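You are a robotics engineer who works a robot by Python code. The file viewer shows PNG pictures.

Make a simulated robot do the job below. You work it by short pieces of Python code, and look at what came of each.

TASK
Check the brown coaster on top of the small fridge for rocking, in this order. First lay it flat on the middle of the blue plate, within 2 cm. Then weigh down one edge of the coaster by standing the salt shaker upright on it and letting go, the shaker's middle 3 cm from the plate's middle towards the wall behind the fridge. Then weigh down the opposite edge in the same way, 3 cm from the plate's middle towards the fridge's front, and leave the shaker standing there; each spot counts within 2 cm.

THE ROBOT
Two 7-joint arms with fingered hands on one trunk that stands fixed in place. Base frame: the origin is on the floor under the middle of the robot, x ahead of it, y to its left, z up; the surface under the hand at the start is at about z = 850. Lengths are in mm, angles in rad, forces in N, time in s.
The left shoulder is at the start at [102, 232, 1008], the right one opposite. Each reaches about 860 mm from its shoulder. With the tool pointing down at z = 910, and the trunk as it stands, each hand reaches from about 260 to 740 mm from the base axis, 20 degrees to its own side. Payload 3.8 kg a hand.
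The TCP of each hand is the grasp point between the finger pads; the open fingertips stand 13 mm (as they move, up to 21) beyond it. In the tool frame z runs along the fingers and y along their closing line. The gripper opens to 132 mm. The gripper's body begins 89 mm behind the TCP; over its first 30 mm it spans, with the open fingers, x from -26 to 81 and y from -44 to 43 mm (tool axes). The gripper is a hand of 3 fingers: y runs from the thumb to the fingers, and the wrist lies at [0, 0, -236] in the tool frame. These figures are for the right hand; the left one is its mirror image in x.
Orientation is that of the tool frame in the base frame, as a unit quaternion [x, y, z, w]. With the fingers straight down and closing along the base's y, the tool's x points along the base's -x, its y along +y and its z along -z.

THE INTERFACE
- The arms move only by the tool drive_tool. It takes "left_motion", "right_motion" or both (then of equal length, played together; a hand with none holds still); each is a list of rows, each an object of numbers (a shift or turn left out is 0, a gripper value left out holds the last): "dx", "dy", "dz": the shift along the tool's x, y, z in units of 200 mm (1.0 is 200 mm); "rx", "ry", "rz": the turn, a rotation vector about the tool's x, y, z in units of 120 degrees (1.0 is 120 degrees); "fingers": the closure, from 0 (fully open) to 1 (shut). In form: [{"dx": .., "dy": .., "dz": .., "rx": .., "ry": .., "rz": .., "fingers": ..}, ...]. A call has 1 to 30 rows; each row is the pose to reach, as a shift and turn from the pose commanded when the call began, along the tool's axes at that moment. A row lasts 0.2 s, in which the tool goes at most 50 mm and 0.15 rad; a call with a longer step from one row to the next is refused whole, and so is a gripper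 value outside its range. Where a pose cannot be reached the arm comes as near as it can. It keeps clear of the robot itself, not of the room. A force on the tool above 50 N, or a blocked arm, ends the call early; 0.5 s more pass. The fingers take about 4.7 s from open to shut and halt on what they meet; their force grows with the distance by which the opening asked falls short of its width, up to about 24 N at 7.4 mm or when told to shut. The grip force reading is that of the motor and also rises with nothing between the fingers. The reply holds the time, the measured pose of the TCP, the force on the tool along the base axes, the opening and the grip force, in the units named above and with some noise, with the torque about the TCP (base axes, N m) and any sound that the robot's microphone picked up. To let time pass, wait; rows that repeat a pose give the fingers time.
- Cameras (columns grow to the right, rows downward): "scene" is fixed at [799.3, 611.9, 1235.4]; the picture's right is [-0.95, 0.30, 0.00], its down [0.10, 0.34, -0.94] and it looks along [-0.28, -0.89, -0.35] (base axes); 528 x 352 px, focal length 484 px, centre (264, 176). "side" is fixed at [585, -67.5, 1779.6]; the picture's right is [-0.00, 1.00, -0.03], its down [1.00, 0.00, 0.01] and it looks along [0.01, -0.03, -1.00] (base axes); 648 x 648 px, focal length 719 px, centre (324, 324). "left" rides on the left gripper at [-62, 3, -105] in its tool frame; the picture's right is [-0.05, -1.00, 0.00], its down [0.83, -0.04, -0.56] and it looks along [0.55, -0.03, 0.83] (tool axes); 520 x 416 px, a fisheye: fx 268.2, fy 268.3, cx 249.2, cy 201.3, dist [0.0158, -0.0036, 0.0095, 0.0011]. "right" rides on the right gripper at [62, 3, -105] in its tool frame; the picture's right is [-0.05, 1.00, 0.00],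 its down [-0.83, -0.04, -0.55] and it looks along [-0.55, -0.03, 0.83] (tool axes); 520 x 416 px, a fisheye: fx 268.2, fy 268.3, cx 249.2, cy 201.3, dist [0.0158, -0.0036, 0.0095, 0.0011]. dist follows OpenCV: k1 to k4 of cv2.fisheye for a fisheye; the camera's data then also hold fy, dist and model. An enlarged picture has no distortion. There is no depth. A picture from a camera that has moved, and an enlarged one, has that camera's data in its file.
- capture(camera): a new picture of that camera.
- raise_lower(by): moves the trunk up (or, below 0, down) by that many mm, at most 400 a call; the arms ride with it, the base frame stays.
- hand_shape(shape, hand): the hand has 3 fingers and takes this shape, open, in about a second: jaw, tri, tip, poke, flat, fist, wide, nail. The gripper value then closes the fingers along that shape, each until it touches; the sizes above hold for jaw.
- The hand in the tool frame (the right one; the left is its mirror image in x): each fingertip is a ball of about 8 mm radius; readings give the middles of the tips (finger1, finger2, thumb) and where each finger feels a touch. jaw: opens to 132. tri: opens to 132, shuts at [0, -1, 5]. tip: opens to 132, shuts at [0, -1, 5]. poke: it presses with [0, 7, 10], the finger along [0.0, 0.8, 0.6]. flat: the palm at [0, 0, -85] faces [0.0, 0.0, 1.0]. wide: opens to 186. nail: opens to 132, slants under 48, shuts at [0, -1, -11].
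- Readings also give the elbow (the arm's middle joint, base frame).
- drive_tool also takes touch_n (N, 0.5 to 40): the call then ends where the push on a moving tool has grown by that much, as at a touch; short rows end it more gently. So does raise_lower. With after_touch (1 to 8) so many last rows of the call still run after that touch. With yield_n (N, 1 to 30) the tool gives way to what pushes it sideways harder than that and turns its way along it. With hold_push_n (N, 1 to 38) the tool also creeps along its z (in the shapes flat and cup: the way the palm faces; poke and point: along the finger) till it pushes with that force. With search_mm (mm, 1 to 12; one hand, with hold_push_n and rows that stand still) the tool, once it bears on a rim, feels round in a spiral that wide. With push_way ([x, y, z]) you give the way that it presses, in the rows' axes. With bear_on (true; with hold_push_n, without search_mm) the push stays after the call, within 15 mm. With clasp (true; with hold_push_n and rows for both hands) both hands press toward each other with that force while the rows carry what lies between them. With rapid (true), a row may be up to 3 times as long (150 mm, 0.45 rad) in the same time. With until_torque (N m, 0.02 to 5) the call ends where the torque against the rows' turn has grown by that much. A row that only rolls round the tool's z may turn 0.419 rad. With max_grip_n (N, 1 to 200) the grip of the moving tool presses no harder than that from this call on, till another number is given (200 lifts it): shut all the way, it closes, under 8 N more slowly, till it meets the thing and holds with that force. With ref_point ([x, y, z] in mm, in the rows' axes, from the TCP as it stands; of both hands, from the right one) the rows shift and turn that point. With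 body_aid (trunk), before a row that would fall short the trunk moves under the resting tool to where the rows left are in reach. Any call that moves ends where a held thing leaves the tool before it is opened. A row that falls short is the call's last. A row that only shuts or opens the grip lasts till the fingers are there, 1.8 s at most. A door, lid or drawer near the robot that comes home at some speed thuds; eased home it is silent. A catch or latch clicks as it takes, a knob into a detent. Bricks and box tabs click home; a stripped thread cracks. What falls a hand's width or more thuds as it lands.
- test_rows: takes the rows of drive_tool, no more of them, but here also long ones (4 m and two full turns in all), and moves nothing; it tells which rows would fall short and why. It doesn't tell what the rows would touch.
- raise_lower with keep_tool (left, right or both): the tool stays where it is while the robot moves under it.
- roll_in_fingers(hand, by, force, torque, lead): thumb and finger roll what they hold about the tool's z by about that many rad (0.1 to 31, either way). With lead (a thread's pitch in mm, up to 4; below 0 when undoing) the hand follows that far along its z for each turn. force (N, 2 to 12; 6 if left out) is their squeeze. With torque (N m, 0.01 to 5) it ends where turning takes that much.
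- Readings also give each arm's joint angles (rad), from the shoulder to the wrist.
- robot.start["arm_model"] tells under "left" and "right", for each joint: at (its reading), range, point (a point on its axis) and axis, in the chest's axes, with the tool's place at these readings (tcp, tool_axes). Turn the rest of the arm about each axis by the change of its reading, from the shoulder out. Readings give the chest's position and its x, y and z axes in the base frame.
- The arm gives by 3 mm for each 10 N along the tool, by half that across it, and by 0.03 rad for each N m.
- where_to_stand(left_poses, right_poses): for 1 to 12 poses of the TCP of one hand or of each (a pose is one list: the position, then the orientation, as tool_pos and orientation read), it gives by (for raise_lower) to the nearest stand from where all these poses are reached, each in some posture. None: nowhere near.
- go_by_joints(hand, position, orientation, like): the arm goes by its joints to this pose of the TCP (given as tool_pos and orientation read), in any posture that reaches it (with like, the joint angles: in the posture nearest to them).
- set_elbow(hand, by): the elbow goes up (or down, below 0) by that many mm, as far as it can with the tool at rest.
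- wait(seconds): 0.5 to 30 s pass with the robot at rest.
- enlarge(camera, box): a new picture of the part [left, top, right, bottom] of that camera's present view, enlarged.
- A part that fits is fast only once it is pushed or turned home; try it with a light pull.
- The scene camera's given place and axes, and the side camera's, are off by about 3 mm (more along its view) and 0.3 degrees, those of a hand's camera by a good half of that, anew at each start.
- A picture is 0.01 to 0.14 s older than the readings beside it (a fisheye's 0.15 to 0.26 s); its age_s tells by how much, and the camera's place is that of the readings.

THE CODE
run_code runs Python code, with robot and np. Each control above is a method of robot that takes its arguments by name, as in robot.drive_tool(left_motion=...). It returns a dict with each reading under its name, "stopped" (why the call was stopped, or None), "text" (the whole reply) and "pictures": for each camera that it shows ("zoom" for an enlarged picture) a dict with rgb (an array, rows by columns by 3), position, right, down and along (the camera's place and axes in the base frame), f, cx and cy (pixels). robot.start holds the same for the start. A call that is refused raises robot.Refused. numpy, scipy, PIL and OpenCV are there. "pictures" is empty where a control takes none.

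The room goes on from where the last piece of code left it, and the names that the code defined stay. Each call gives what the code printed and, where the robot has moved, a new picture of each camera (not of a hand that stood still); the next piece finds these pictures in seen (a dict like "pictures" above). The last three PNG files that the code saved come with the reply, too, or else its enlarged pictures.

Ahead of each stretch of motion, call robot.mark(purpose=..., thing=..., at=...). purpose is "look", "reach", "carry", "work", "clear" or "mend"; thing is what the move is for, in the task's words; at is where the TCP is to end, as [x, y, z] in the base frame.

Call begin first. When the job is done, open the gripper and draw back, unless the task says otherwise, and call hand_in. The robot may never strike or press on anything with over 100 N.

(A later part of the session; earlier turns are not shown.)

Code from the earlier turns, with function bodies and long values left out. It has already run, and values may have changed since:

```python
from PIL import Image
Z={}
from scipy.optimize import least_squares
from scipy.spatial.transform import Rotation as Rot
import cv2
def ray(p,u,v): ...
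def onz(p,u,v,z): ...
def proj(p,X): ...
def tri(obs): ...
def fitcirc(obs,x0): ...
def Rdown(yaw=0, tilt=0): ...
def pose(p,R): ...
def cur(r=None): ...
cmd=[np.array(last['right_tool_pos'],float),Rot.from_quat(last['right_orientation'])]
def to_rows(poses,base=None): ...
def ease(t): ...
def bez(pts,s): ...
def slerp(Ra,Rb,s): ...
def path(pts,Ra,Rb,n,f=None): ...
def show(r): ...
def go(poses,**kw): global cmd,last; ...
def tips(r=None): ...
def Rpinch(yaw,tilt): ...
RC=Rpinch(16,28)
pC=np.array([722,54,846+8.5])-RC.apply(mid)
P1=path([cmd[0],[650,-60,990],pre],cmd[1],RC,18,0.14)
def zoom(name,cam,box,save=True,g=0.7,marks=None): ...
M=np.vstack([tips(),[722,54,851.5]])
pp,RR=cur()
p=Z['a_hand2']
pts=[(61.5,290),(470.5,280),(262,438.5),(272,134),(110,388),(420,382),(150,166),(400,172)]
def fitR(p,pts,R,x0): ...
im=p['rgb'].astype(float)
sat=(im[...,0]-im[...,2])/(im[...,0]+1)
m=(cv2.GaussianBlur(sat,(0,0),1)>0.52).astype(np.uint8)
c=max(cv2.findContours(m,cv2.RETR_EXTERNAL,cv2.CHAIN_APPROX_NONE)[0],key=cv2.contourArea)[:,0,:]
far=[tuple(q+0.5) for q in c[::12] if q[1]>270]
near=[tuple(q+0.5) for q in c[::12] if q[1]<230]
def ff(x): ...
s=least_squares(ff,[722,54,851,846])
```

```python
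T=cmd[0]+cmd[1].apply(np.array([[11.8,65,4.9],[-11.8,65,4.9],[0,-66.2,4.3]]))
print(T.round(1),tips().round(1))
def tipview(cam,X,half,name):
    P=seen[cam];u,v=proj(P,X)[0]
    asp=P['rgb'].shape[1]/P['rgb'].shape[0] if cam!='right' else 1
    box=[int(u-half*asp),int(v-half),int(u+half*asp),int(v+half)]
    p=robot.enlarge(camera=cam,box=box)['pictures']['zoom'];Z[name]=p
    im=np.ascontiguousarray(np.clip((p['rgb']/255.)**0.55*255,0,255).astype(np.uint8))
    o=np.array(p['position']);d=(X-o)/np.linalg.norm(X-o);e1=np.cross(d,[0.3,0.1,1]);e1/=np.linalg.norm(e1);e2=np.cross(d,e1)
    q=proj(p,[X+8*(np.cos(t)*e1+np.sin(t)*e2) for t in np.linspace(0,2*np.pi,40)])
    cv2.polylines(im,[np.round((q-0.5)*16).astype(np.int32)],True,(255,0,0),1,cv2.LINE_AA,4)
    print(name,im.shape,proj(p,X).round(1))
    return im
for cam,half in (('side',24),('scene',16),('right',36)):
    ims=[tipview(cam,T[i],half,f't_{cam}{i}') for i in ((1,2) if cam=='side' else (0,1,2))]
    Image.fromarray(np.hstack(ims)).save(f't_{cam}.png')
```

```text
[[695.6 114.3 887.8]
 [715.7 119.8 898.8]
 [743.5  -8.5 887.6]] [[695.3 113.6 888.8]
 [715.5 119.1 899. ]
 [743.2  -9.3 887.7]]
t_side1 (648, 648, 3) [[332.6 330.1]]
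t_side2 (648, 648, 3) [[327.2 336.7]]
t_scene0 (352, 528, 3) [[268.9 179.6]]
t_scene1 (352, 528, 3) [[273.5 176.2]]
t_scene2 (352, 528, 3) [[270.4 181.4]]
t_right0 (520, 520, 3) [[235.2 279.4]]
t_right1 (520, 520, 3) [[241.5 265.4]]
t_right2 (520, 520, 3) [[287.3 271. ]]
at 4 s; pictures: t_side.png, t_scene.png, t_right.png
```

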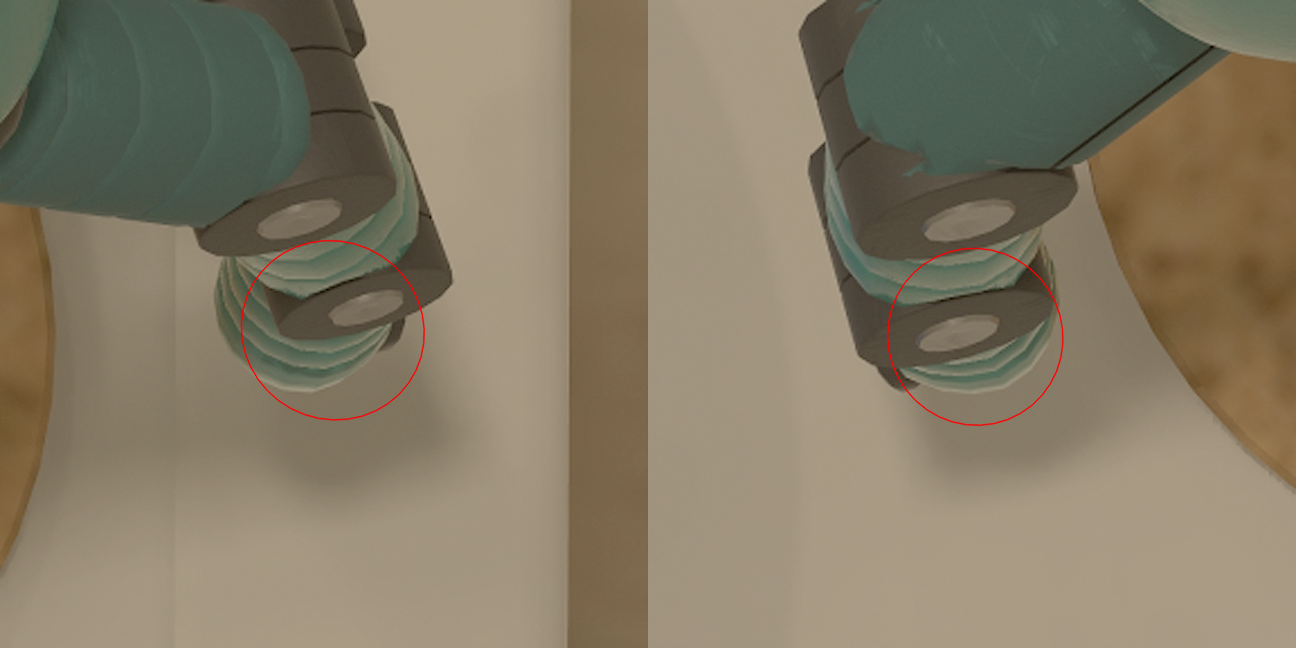

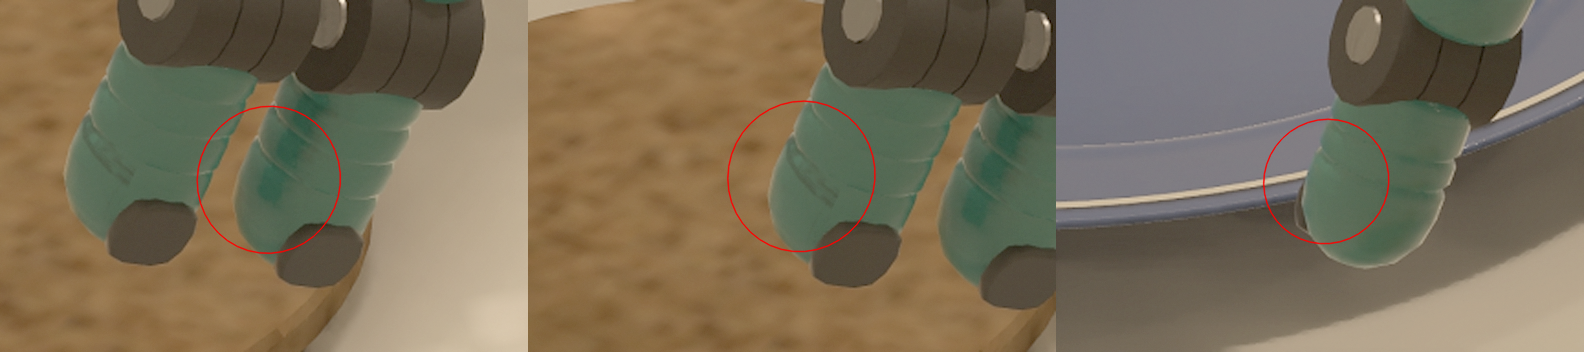

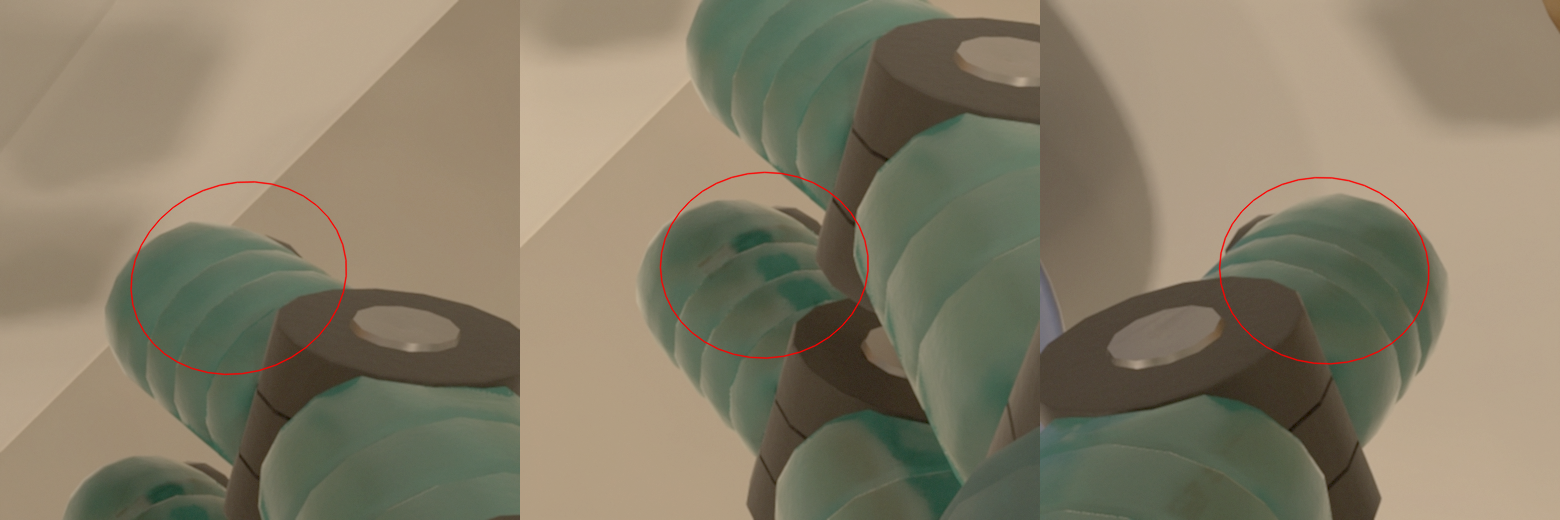

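```python
def corr(p,c):
    q=dict(p);A=np.stack([p['right'],p['down'],p['along']],1)
    q['position']=np.array(p['position'])+A@c[:3]
    B=A@Rot.from_rotvec(np.radians(c[3:6])).as_matrix()
    q['right'],q['down'],q['along']=B.T
    return q
tipobs=[('t_side1',0,1,(304,301)),('t_side2',0,2,(319,302)),('t_scene0',1,0,(306,203)),('t_scene1',1,1,(313,202)),('t_scene2',1,2,(314,202)),('t_right0',2,0,(212,318)),('t_right1',2,1,(220,292)),('t_right2',2,2,(304,295))]
circ={'coaster':[('side_coaster',0,[(94,323),(553.5,323),(323,95),(323,552)]),('scene_coaster',1,[(42,200),(481,162),(290,50),(225,307),(100,277),(400,268),(150,81),(420,84)]),('a_hand2',2,far[::5]+[(272,134)]*2)],
'line':[('side_plate',0,[(58.5,322),(585,322),(322,58),(322,585)]),('scene_plate',1,[(50,198),(479,156),(310,82),(215,273)])],
'well':[('side_plate',0,[(164,314),(484,314),(323,154),(323,474)]),('scene_plate',1,[(140,208),(401,185),(295,138),(240,252)])]}
pnt={'spot':[('side_coaster',0,(351,158)),('scene_coaster',1,(421,153)),('a_hand2',2,(335,211))],'top':[('side_shaker',0,(244,369)),('scene_shaker',1,(247,58))]}
def res(x):
    cs=x[:18].reshape(3,6);out=[]
    out+=list(cs[0]/[3,3,5,.3,.3,.3])+list(cs[1]/[3,3,5,.3,.3,.3])+list(cs[2]/[1.8,1.8,3,.3,.3,.3])
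    inw=x[18];out.append(inw/1.0)
    TT=T+np.array([-.3,-.5,.2])+cmd[1].apply(np.array([[0,-inw,0],[0,-inw,0],[0,inw,0]]))
    for n,ci,ti,(u,v) in tipobs:
        o,d=ray(corr(Z[n],cs[ci]),u,v);out+=list(np.cross(TT[ti]-o,d)/0.7)
    k=19
    for name,obs in circ.items():
        c=x[k:k+4];k+=4
        for n,ci,pts in obs:
            q=corr(Z[n],cs[ci]);out+=[(np.linalg.norm(onz(q,u,v,c[2])[:2]-c[:2])-c[3])/(1.2 if name=='well' else 0.5) for u,v in pts]
    for name,obs in pnt.items():
        X=x[k:k+3];k+=3
        for n,ci,(u,v) in obs:
            o,d=ray(corr(Z[n],cs[ci]),u,v);out+=list(np.cross(X-o,d)/0.6)
    return out
x0=np.r_[np.zeros(19),722,54,851,50,756,-143,866,93,756,-143,854,57,686,60,852,704,-313,935]
s=least_squares(res,x0);x=s.x
CS=dict(zip(('side','scene','right'),x[:18].reshape(3,6)))
print(x[:18].reshape(3,6).round(2),x[18].round(2));print(x[19:31].reshape(3,4).round(1),x[31:].reshape(2,3).round(1));print(np.abs(s.fun).max(),2*s.cost,len(s.fun))
print(np.sqrt(np.diag(np.linalg.inv(s.jac.T@s.jac)))[19:].round(1))
```

```text
[[ 0.28  0.73 -1.05 -0.14  0.   -0.14]
 [-2.31 -2.39  1.13  0.08 -0.24  0.  ]
 [ 0.29 -1.88 -2.65  0.31 -0.02  0.05]] 0.58
[[ 726.    54.   855.8   49.7]
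 [ 760.2 -142.1  870.9   93.1]
 [ 759.8 -142.2  858.7   56.7]] [[ 689.9   59.4  856.6]
 [ 708.6 -312.5  939.4]]
2.1707755524233363 29.02162722086569 97
[0.4 0.4 0.4 0.2 0.7 1.  0.7 0.4 0.9 1.3 0.9 0.5 0.5 0.5 0.7 1.2 1.8 1.1]
at 4 s; pictures: none, as the robot has not moved
```

```python
f1=np.array([11.8,57.3,4.9]);th=np.array([0,-58.3,4.3]);mid=(f1+th)/2
Cc=np.array([726,54.]);Pc=np.array([760,-142.2]);Sc=np.array([708.6,-312.5])
pC=np.r_[Cc+[.3,.5],850+8.6]-RC.apply(mid);print(pC)
p0=cmd[0].copy()
poses=[(bez([p0,np.r_[pC[:2],p0[2]-10],pC+[0,0,4]],i/6),RC,0.17) for i in range(1,7)]
poses+=[(pC+[0,0,z],RC,0.17) for z in np.arange(2.5,-3.6,-0.6)]
robot.mark(purpose='reach',thing='brown coaster',at=[float(v) for v in pC])
r=go(poses,touch_n=2)
print(tips().round(1))
zoom('b_scene','scene',[137,250,257,330]);
```

```text
[729.18103051  55.5588649  865.4409406 ]
clock: 7.5
right_tool_pos: [727.7, 54.9, 866.2]
right_orientation: [-0.136, 0.961, 0.057, 0.233]
right_ft_force: [0.0, 0.2, 0.6]
right_wrist_torque: [-0.01, -0.01, 0.03]
right_finger_gap: 107.4
right_finger_force: 0.0
right_shape: jaw
right_fingertips: [[11.3, 63.0, 4.8], [-11.8, 62.7, 4.8], [-0.1, -64.7, 3.8]]
right_touch: [-, -, [5.1, -70.9, 13.2]]
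right_joint angles: [2.299, 0.504, -1.431, 0.923, -1.641, 1.197, 2.253]
right_elbow: [420.0, -204.6, 1058.8]
right joints allow a turn about the tool's z of: [0.698, -5.236]
chest position: [55.8, 0.4, 994.8]
stopped in row 14 (right hand): the force on the tool changed by as much as was asked; the commanded pose now lies on the row's line, as far along as the tool got
[[702.  113.3 859.6]
 [721.8 118.5 870.3]
 [748.1  -6.3 859.9]]
at 7 s; pictures: scene, right, side, b_scene.png
```

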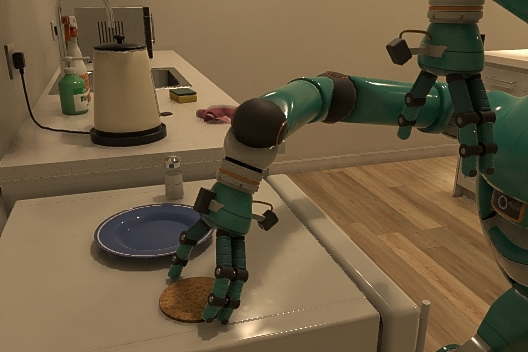

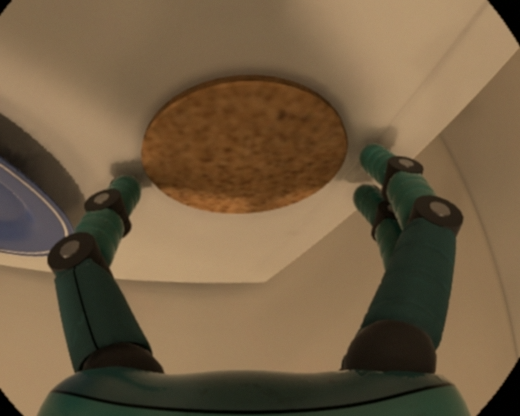

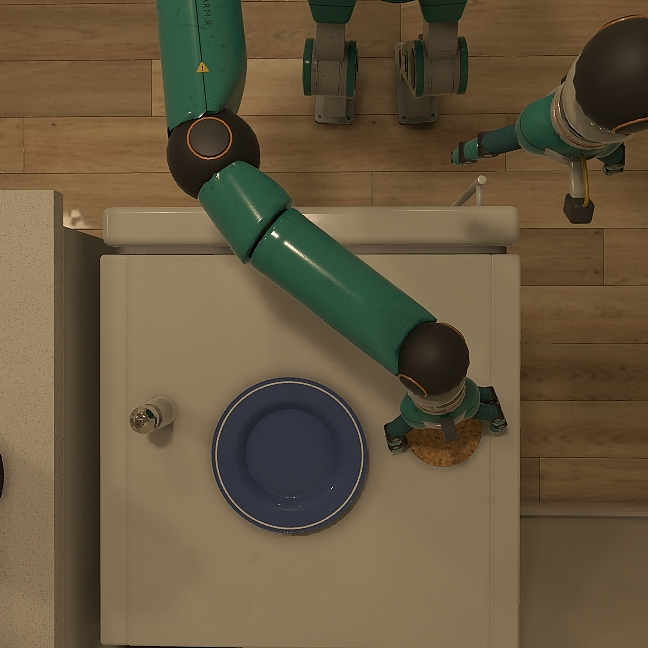

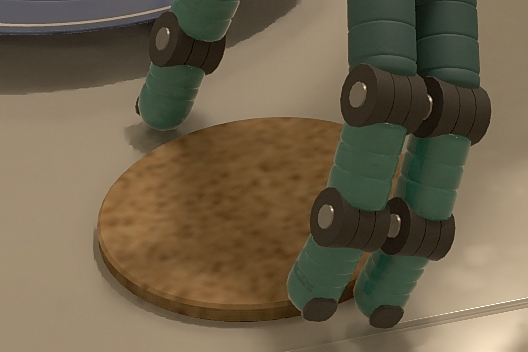

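```python
cmd=[np.r_[pC[:2],cmd[0][2]],RC]
down=[float(v) for v in RC.inv().apply([0,0,-1])]
robot.mark(purpose='reach',thing='brown coaster',at=[float(v) for v in cmd[0]])
r=go([(cmd[0],RC,0.34)]*3,hold_push_n=3,push_way=down,max_grip_n=6)
print(tips().round(1))
pp,RR=cur()
for t in r.get('right_touch',[]): 
    print(t, (pp+RR.apply(t)).round(1) if isinstance(t,(list,np.ndarray)) else None)
zoom('b_scene','scene',[137,250,257,330]);zoom('b_hand','right',[90,40,410,260]);
```

```text
clock: 9.8
right_tool_pos: [728.0, 54.7, 867.8]
right_orientation: [-0.135, 0.961, 0.059, 0.234]
right_ft_force: [0.1, 0.1, 3.9]
right_mean force: [0.49, -0.23, 3.26]
right_wrist_torque: [0.01, 0.04, 0.01]
right_finger_gap: 86.7
right_finger_force: 1.1
right_shape: jaw
right_fingertips: [[12.2, 52.8, 5.7], [-11.4, 49.1, 5.8], [0.4, -52.7, 3.9]]
right_touch: [[12.8, 49.3, 8.5], -, [2.8, -47.8, 9.2]]
right_joint angles: [2.297, 0.508, -1.429, 0.925, -1.641, 1.196, 2.253]
right_elbow: [421.8, -204.9, 1058.9]
right joints allow a turn about the tool's z of: [0.698, -5.236]
chest position: [55.6, 0.3, 994.8]
[[704.9 103.4 859.7]
 [726.2 105.3 870.5]
 [744.5   4.9 861.5]]
[12.8, 49.3, 8.5] [706.6 100.4 856.8]
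None None
[2.8, -47.8, 9.2] [743.3  10.  856. ]
at 10 s; pictures: scene, right, side, b_scene.png, b_hand.png
```

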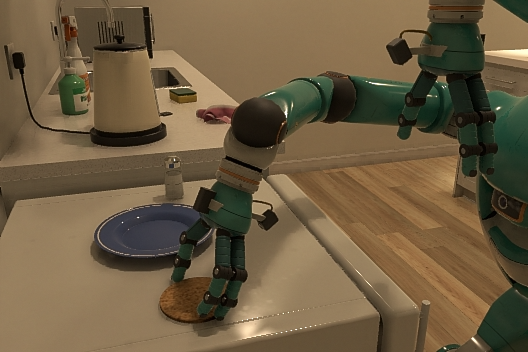

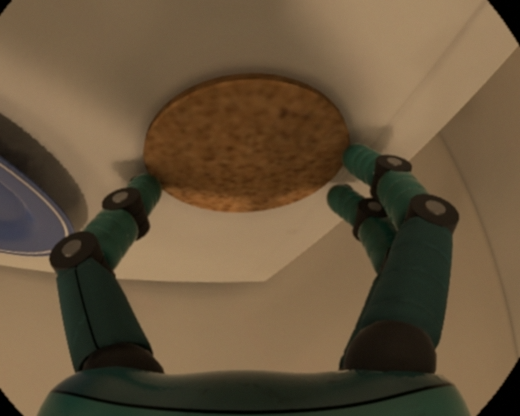

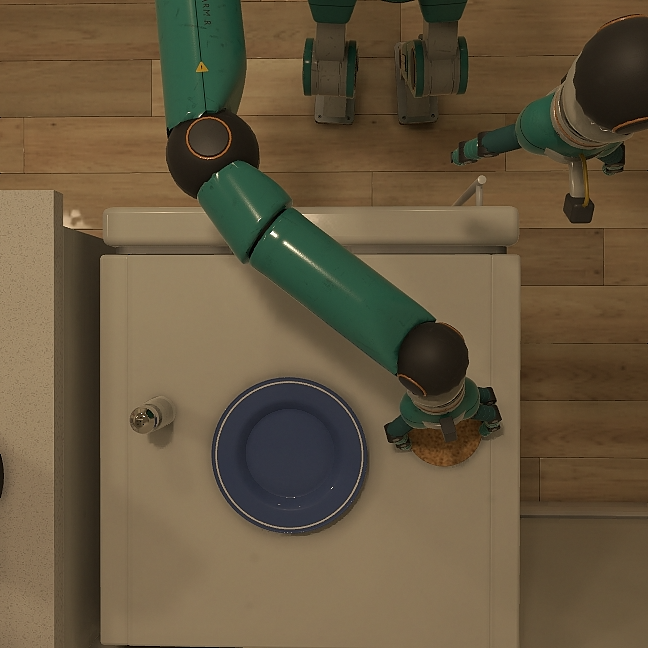

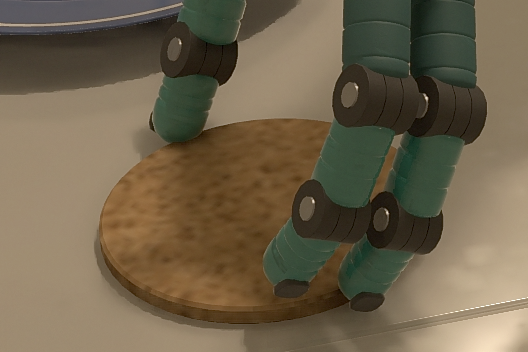

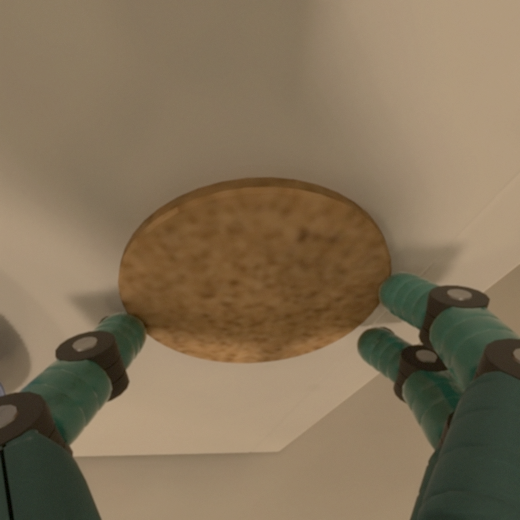

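```python
print(robot.capture(camera='scene').keys())
T=tips()
def view(cam,X,half,name,g=0.55):
    P=corr(seen[cam],CS[cam]);u,v=proj(P,X)[0]
    asp=P['rgb'].shape[1]/P['rgb'].shape[0] if cam!='right' else 1
    box=[int(u-half*asp),int(v-half),int(u+half*asp),int(v+half)]
    p=corr(robot.enlarge(camera=cam,box=box)['pictures']['zoom'],CS[cam]);Z[name]=p
    return np.ascontiguousarray(np.clip((p['rgb']/255.)**g*255,0,255).astype(np.uint8))
for cam,half in (('scene',18),('right',40),('side',24)):
    Image.fromarray(np.hstack([view(cam,T[i],half,f'c_{cam}{i}') for i in (2,0)])).save(f'c_{cam}.png')
```

```text
dict_keys(['stopped', 'text', 'taken', 'pictures'])
at 10 s; pictures: c_scene.png, c_right.png, c_side.png
```

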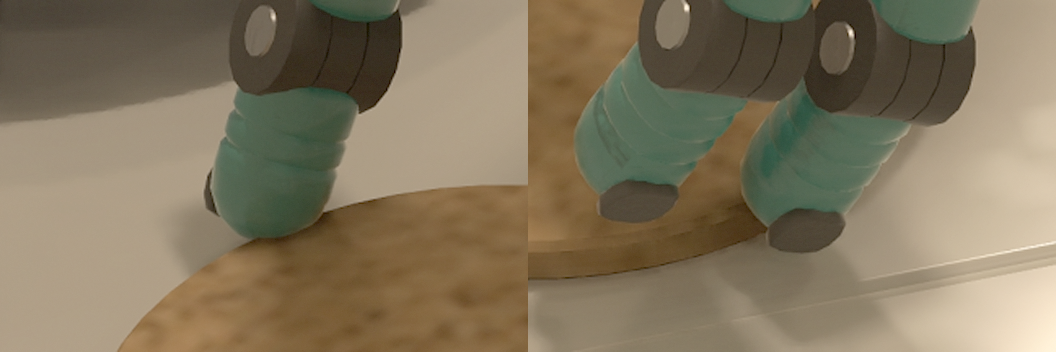

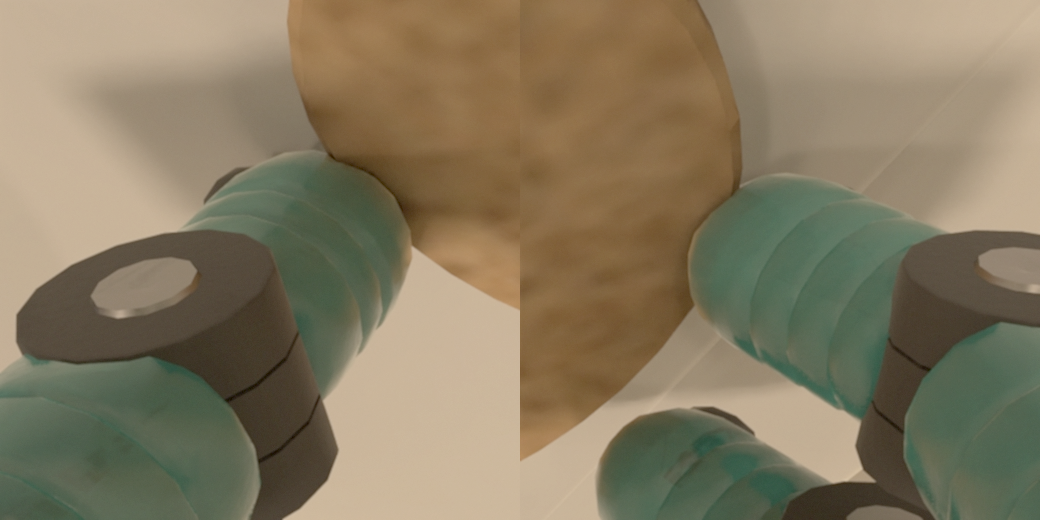

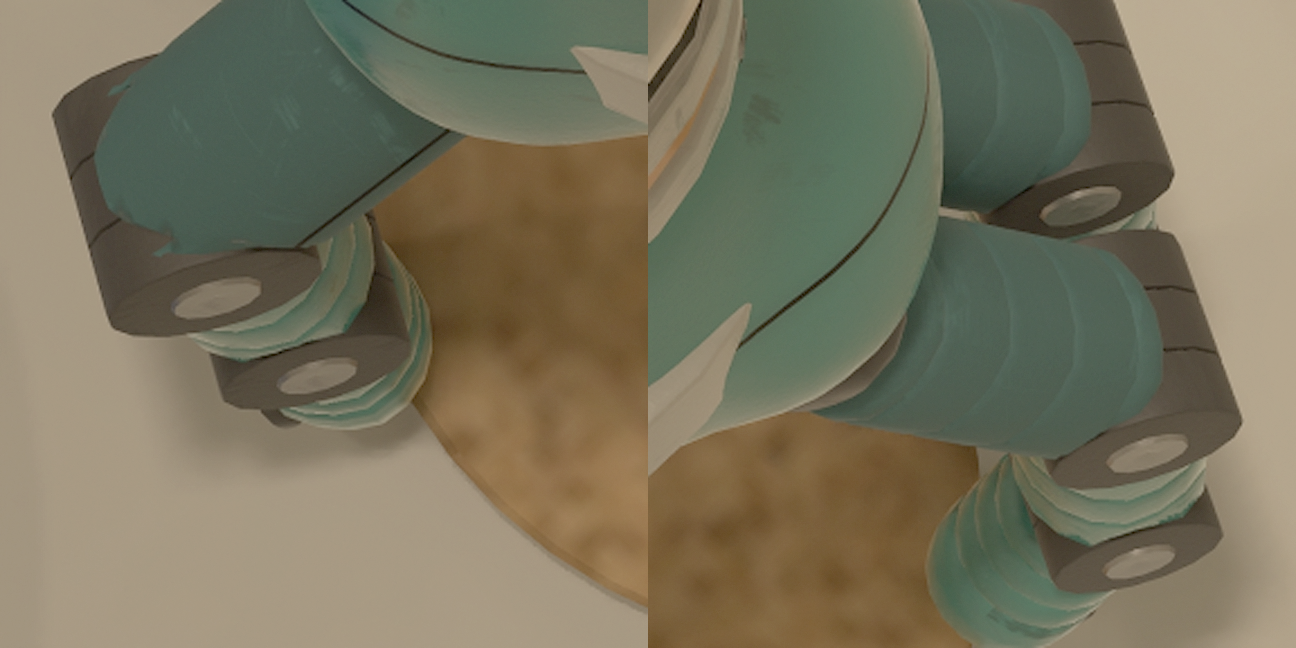

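```python
def zs(name,cam,box,sc=1.0,g=0.7):
    p=robot.enlarge(camera=cam,box=box)['pictures']['zoom']
    if cam in CS: p=corr(p,CS[cam])
    Z[name]=p
    im=np.clip((p['rgb']/255.)**g*255,0,255).astype(np.uint8)
    Image.fromarray(im).resize((int(im.shape[1]*sc),int(im.shape[0]*sc)),Image.LANCZOS).save(name+'.png');return p
zs('k_scene','scene',[330,272,450,352],2);zs('k_side','side',[430,180,540,290]);zs('k_left','left',[195,0,315,120],1.5);
```

```text
at 10 s; pictures: k_scene.png, k_side.png, k_left.png
```

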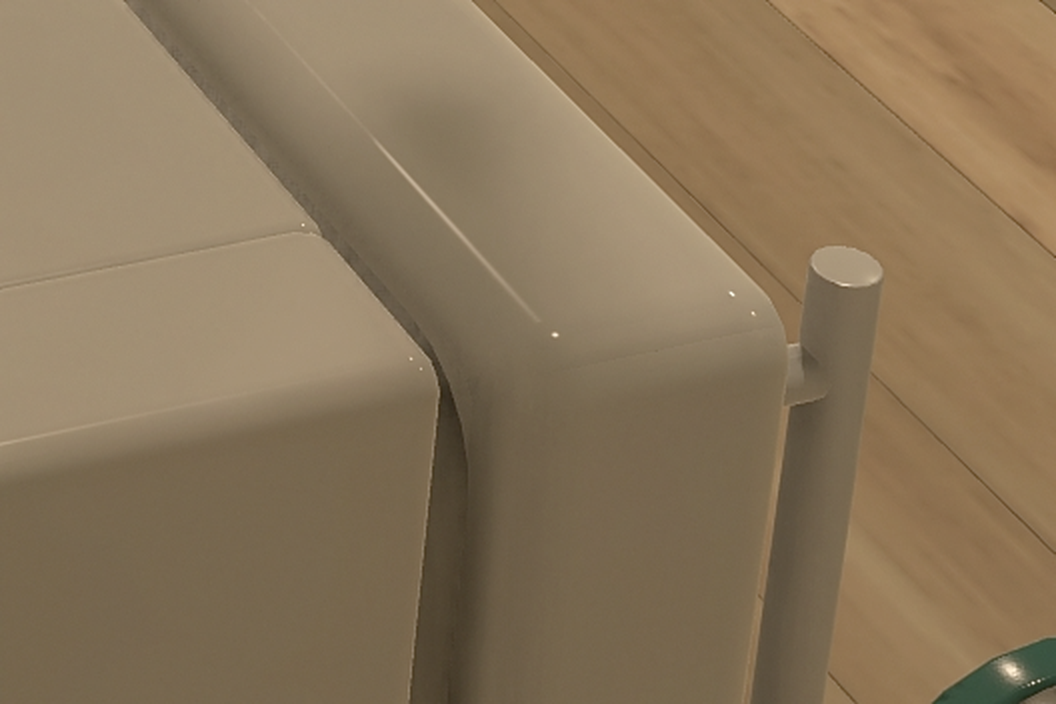

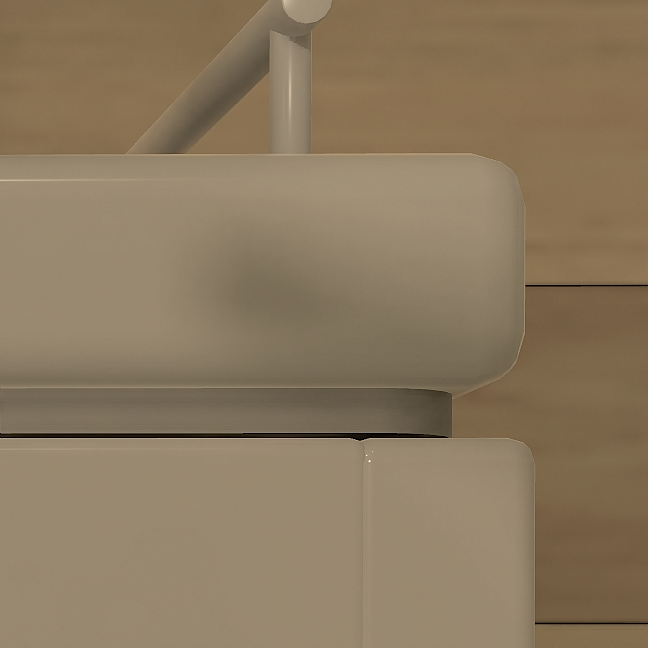

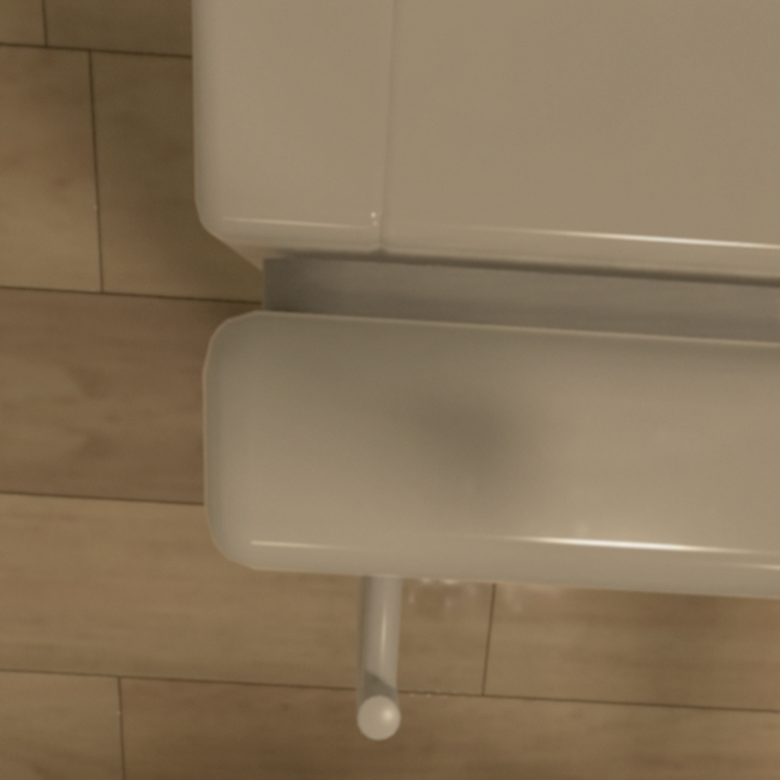

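```python
ks,kc=Z['k_side'],Z['k_scene']
print('body front',onz(ks,200,438,846),onz(ks,450,438,846),'body left',onz(ks,535,550,846))
print('door front',onz(ks,200,153.5,840),onz(ks,440,153,840),'door back',onz(ks,200,387,840),'door left',onz(ks,525,270,840))
print('handle',tri([(ks,307,0),(kc,847/2,267/2)]))
# silhouette lines in the x-z plane from the scene camera
for nm,uv in (('door front',[(472,0),(700,222),(760,283)]),('body front',[(124,0),(300,205),(420,345)])):
    for u,v in uv:
        o,d=ray(kc,u/2,v/2)
        for rr in ((8,12) if nm[0]=='d' else (3,6)):
            xf=(onz(ks,200,153.5,840) if nm[0]=='d' else onz(ks,200,438,846))[0]
            d2=d[[0,2]]/np.linalg.norm(d[[0,2]]);n=np.array([d2[1],-d2[0]])
            # centre (xf+rr, zc): n.(c-o)=-rr
            zc=o[2]+(-rr-n[0]*(xf+rr-o[0]))/n[1]
            print(nm,rr,round(zc+rr,1),end=' | ')
        print()
SS=corr(robot.start['pictures']['side'],CS['side'])
print(onz(SS,101,255,848),onz(SS,520,255,848),onz(SS,101,644,848),onz(SS,519,645,848))
```

```text
body front [502.90694378  81.40491696 846.        ] [502.91644679 135.75393807 846.        ] body left [527.38626532 154.30704663 846.        ]
door front [439.70626013  82.0810897  840.        ] [439.72574943 134.56690893 840.        ] door back [491.13614227  82.30897832 840.        ] door left [465.46892396 153.23721141 840.        ]
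handle (array([401.44408933, 109.64599241, 817.27593237]), [np.float64(0.2489943786143381), np.float64(0.24899437861430196)])
door front 8 845.9 | door front 12 848.3 | 
door front 8 846.7 | door front 12 849.2 | 
door front 8 846.5 | door front 12 849.0 | 
body front 3 850.3 | body front 6 852.3 | 
body front 3 850.2 | body front 6 852.2 | 
body front 3 850.1 | body front 6 852.1 | 
[ 503.85779823 -391.73590253  848.        ] [503.9361027  152.66492766 848.        ] [1015.59004028 -391.57653693  848.        ] [1006.85291022  153.92769651  848.        ]
at 10 s; pictures: none, as the robot has not moved
```

```python
def coaster_hand(name='h',z=None,save=False):
    p=corr(robot.capture(camera='right')['pictures']['right'],CS['right'])
    im=p['rgb'].astype(float);sat=(im[...,0]-im[...,2])/(im[...,0]+1)
    m=((cv2.GaussianBlur(sat,(0,0),1)>0.52)&(im[...,0]>60)).astype(np.uint8)
    cs=cv2.findContours(m,cv2.RETR_EXTERNAL,cv2.CHAIN_APPROX_NONE)[0]
    cs=[c for c in cs if cv2.contourArea(c)>1500]
    c=min(cs,key=lambda c:np.linalg.norm(c[:,0].mean(0)-[247,150]))[:,0,:]
    o=p['position'];X=np.array([onz(p,u+.5,v+.5,z or 855.5) for u,v in c[::4]]);c0=X.mean(0)
    isfar=((X-c0)[:,:2]*(X-o)[:,:2]).sum(1)>0
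    def f(x):
        zz=z or x[2]
        return [np.linalg.norm(onz(p,u+.5,v+.5,zz if fr else zz-5.3)[:2]-x[:2])-49.7 for (u,v),fr in zip(c[::4],isfar)]
    s=least_squares(f,[c0[0],c0[1],z or 855.5],loss='cauchy',f_scale=0.5)
    return s.x.round(1),np.median(np.abs(s.fun)).round(2)
print(coaster_hand(),coaster_hand(z=855.8))
pp,RR=cur();print(pp+RR.apply(mid))
cmd=[np.r_[pC[:2],867.8],RC]
m0=cmd[0]+RC.apply(mid);print(m0)
K=np.array([470,122.])
def dragpose(s):
    R=Rpinch(16+110*s,28);m=np.r_[bez([m0[:2],[625,112],K],s),m0[2]]
    return (m-R.apply(mid),R,None)
RK=Rpinch(126,32);RP=Rpinch(10,32)
test=[dragpose(s) for s in np.linspace(0,1,16)[1:]]+[(np.r_[K,853]-RK.apply(mid),RK),(np.r_[K,890]-RK.apply(mid),RK)]
for s in np.linspace(0,1,11)[1:]:
    R=Rpinch(126-116*s,32);test.append((np.r_[K+(Pc-K)*s,900]-R.apply(mid),R))
test.append((np.r_[Pc,868]-RP.apply(mid),RP))
print(robot.test_rows(right_motion=to_rows(test))['text'])
print(robot.test_rows(right_motion=to_rows(test[:16])))
```

```text
(array([725.4,  56.8, 853.3]), np.float64(0.28)) (array([723.9,  56.2, 855.8]), np.float64(1.11))
[725.10033061  53.66599352 860.96313317]
[726.3        54.5       860.9590594]
every row is in reach
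right fingertips at the last pose, as now bent (base frame): [[744.0, -91.0, 866.0], [765.0, -92.0, 877.0], [774.0, -194.0, 867.0]]
{'stopped': None, 'text': 'every row is in reach\nright fingertips at the last pose, as now bent (base frame): [[429.0, 85.0, 851.0], [420.0, 104.0, 862.0], [508.0, 157.0, 852.0]]', 'every row is in reach': '', 'right fingertips at the last pose, as now bent (base frame)': [[429.0, 85.0, 851.0], [420.0, 104.0, 862.0], [508.0, 157.0, 852.0]], 'pictures': {}}
at 10 s; pictures: scene, side
```

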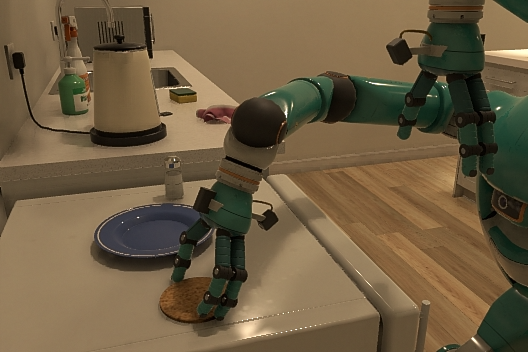

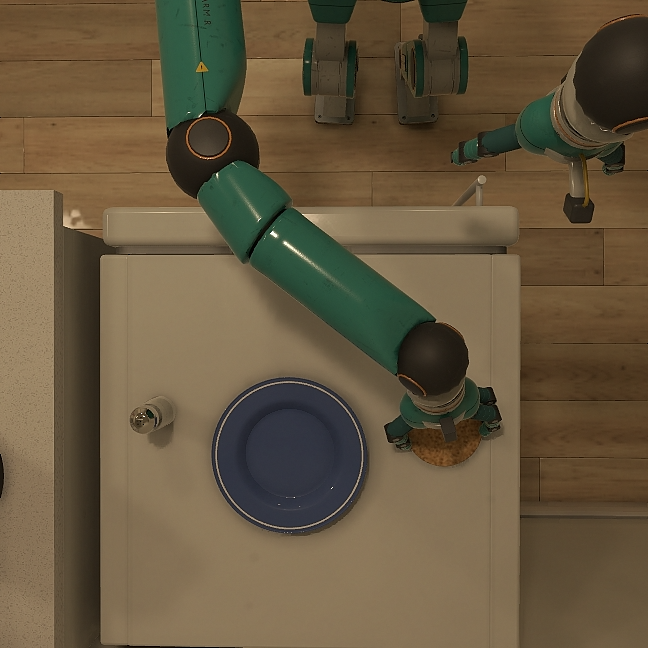

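```python
robot.mark(purpose='work',thing='brown coaster',at=[float(v) for v in dragpose(1)[0]])
n=12
r=go([dragpose(0.3*(0.5*i/n+0.5*(i/n)**2)) for i in range(1,n+1)],hold_push_n=3,push_way=down)
pp,RR=cur();print(tips().round(1),(pp+RR.apply(mid)).round(1),coaster_hand())
```

```text
clock: 12.6
right_tool_pos: [661.2, 85.6, 867.2]
right_orientation: [-0.404, 0.882, 0.122, 0.21]
right_ft_force: [0.8, -0.9, 3.6]
right_wrist_torque: [-0.01, 0.04, -0.02]
right_finger_gap: 87.4
right_finger_force: 0.7
right_shape: jaw
right_fingertips: [[12.2, 52.8, 5.7], [-12.2, 50.6, 4.9], [-0.1, -54.4, 3.7]]
right_touch: [[12.8, 47.8, 9.6], -, [2.8, -49.3, 9.0]]
right_joint angles: [2.227, 0.623, -1.316, 1.176, -1.508, 1.166, 1.772]
right_elbow: [424.2, -245.6, 1050.1]
right joints allow a turn about the tool's z of: [1.222, -4.712]
chest position: [55.7, 0.3, 994.8]
[[615.3 113.7 858.9]
 [631.  128.1 870.9]
 [703.8  52.1 861.5]] [659.4  83.1 860.4] (array([660.7,  86. , 853.2]), np.float64(0.32))
at 13 s; pictures: scene, right, side
```

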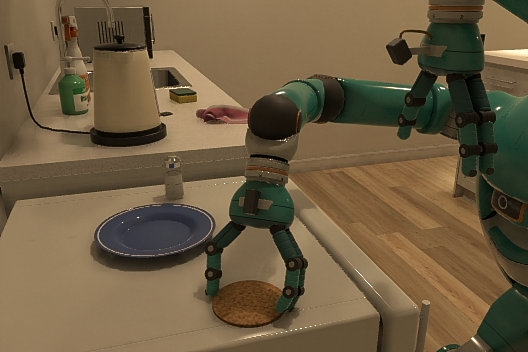

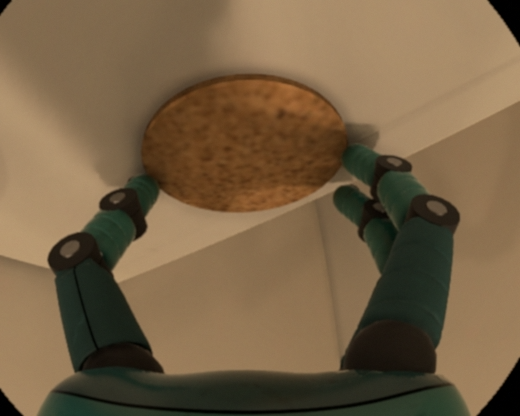

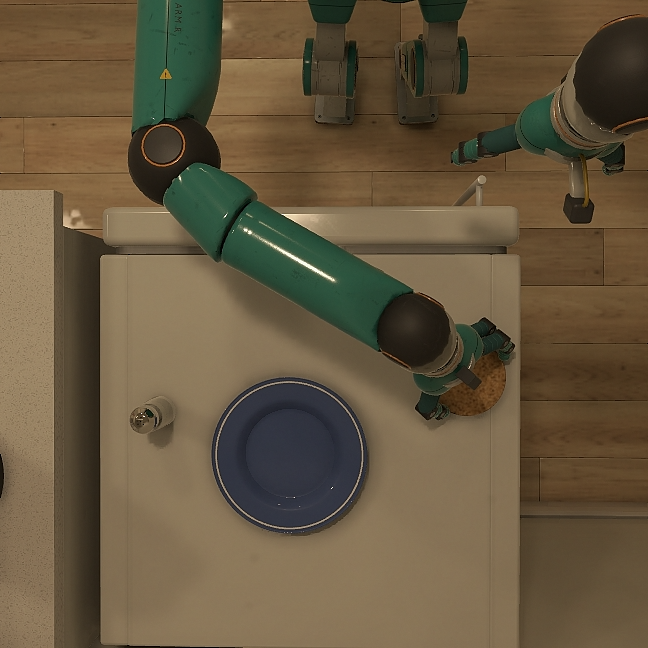

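```python
n=28
r=go([dragpose(0.3+0.7*i/n) for i in range(1,n+1)],hold_push_n=2.5,push_way=down,touch_n=6)
pp,RR=cur();print(tips().round(1),(pp+RR.apply(mid)).round(1))
zs('d_scene','scene',[300,232,480,352],1.6);zs('d_left','left',[170,0,350,180],1.4);
```

```text
clock: 20.9
right_tool_pos: [466.7, 123.4, 866.0]
right_orientation: [0.865, -0.439, -0.225, -0.09]
right_ft_force: [0.5, -0.3, 0.9]
right_wrist_torque: [0.0, 0.0, 0.02]
right_finger_gap: 86.7
right_finger_force: 0.8
right_shape: jaw
right_fingertips: [[12.1, 51.7, 4.8], [-12.2, 50.6, 4.9], [-0.4, -53.1, 3.9]]
right_touch: [[14.9, 51.2, 11.3], -, [3.3, -46.8, 8.5]]
right_joint angles: [2.135, 0.546, -1.122, 1.353, -1.171, 1.504, 0.672]
right_elbow: [425.6, -228.1, 1016.7]
right joints allow a turn about the tool's z of: [3.142, -3.665]
chest position: [55.8, 0.4, 994.8]
[[430.   85.5 858.3]
 [418.4 103.6 869.5]
 [507.8 156.8 860.5]] [468.7 121.1 859.2]
at 21 s; pictures: scene, right, side, d_scene.png, d_left.png
```

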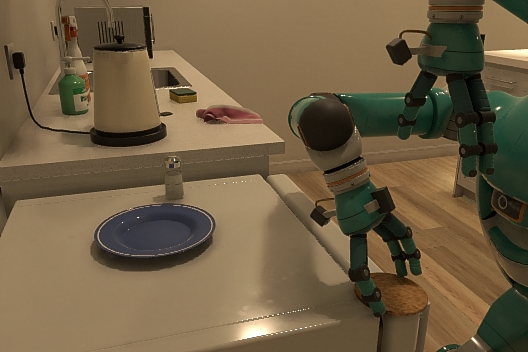

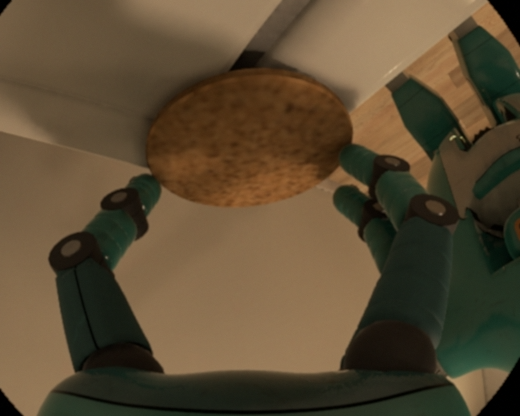

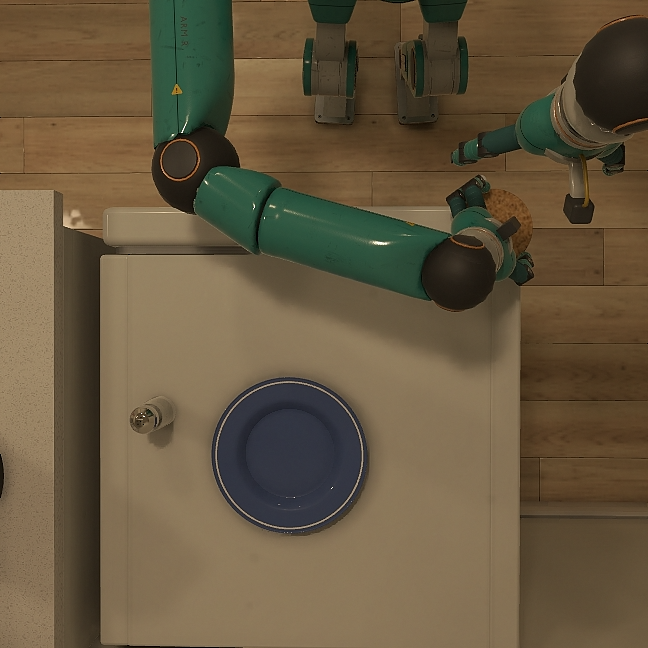

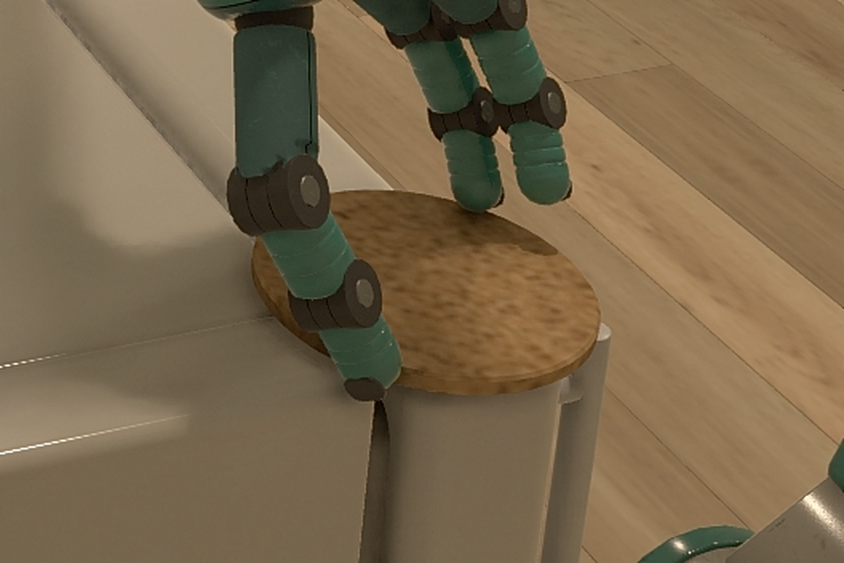

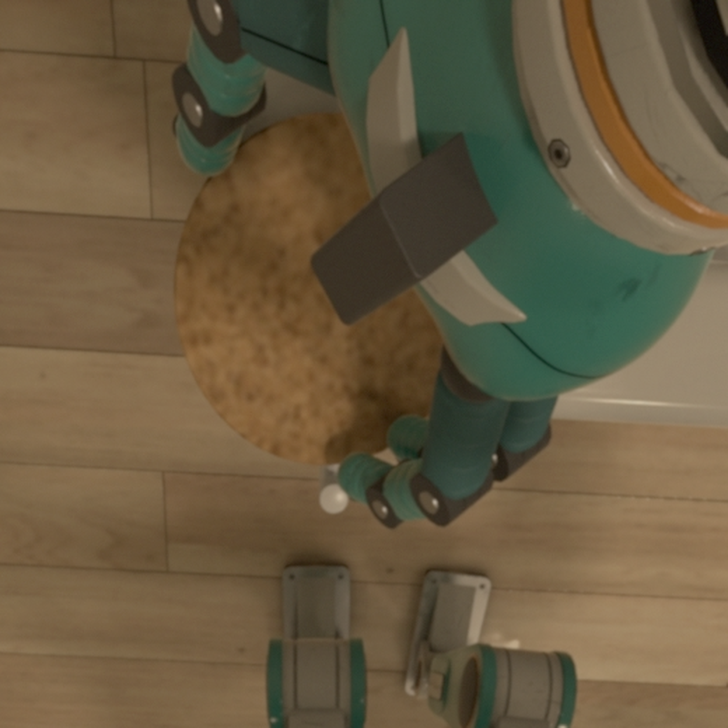

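```python
def outline(p,thr,bright=40):
    im=p['rgb'].astype(float);sat=(im[...,0]-im[...,2])/(im[...,0]+1)
    m=((cv2.GaussianBlur(sat,(0,0),1)>thr)&(im[...,0]>bright)).astype(np.uint8)
    return max(cv2.findContours(m,cv2.RETR_EXTERNAL,cv2.CHAIN_APPROX_NONE)[0],key=cv2.contourArea)[:,0,:]+0.5
def disc(x,R=49.8,t=5.5,n=180):
    a=np.linspace(0,2*np.pi,n,endpoint=False);Rr=Rot.from_rotvec(np.radians([x[3],x[4],0]))
    return [x[:3]+Rr.apply(np.stack([rr*np.cos(a),rr*np.sin(a),0*a+dz],1)) for rr,dz in ((R-1,0),(R,-1),(R,-t))]
def sil(p,x):
    return cv2.convexHull(np.vstack([proj(p,d) for d in disc(x)]).astype(np.float32))
def fitdisc(obs,x0):
    def f(x):
        out=[]
        for p,pts in obs:
            h=sil(p,x);sc=np.linalg.norm(x[:3]-p['position'])/p['f']
            out+=[cv2.pointPolygonTest(h,(float(u),float(v)),True)*sc for u,v in pts]
        return out
    s=least_squares(f,x0,diff_step=None,x_scale=1,jac=lambda x:np.stack([(np.array(f(x+e*0.05))-np.array(f(x-e*0.05)))/0.1 for e in np.eye(5)],1),loss='cauchy',f_scale=0.5)
    return s.x,np.median(np.abs(s.fun))
def overlay(name,x,sc=1.5,extra=None):
    p=Z[name];im=np.clip((p['rgb']/255.)**0.7*255,0,255).astype(np.uint8)
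    im=cv2.resize(im,None,fx=sc,fy=sc,interpolation=cv2.INTER_CUBIC)
    cv2.polylines(im,[np.round((sil(p,x)*sc-0.5)*16).astype(np.int32)],True,(0,80,255),1,cv2.LINE_AA,4)
    if extra is not None:
        for u,v in proj(p,extra)*sc: cv2.drawMarker(im,(int(u),int(v)),(255,0,0),cv2.MARKER_CROSS,11,1)
    Image.fromarray(im).save(name+'.png')
ph=zs('d_hand','right',[140,35,360,235]);oh=outline(ph,0.52)[::20]
ps=np.array([(252,268),(340,191),(400,191),(440,197),(530,234),(575,268),(601,317),(580,361),(540,386),(480,396),(420,392),(275,314)])/1.6
X,e=fitdisc([(ph,oh),(Z['d_scene'],np.repeat(ps,3,0))],np.array([470,119,854.5,0,-2.]));print(X.round(1),e)
overlay('d_hand',X,extra=tips());overlay('d_scene',X,1.8,extra=tips())
```

```text
[467.8 117.1 854.3  -0.9  -4.4] 0.36958908459000295
at 21 s; pictures: d_hand.png, d_scene.png
```

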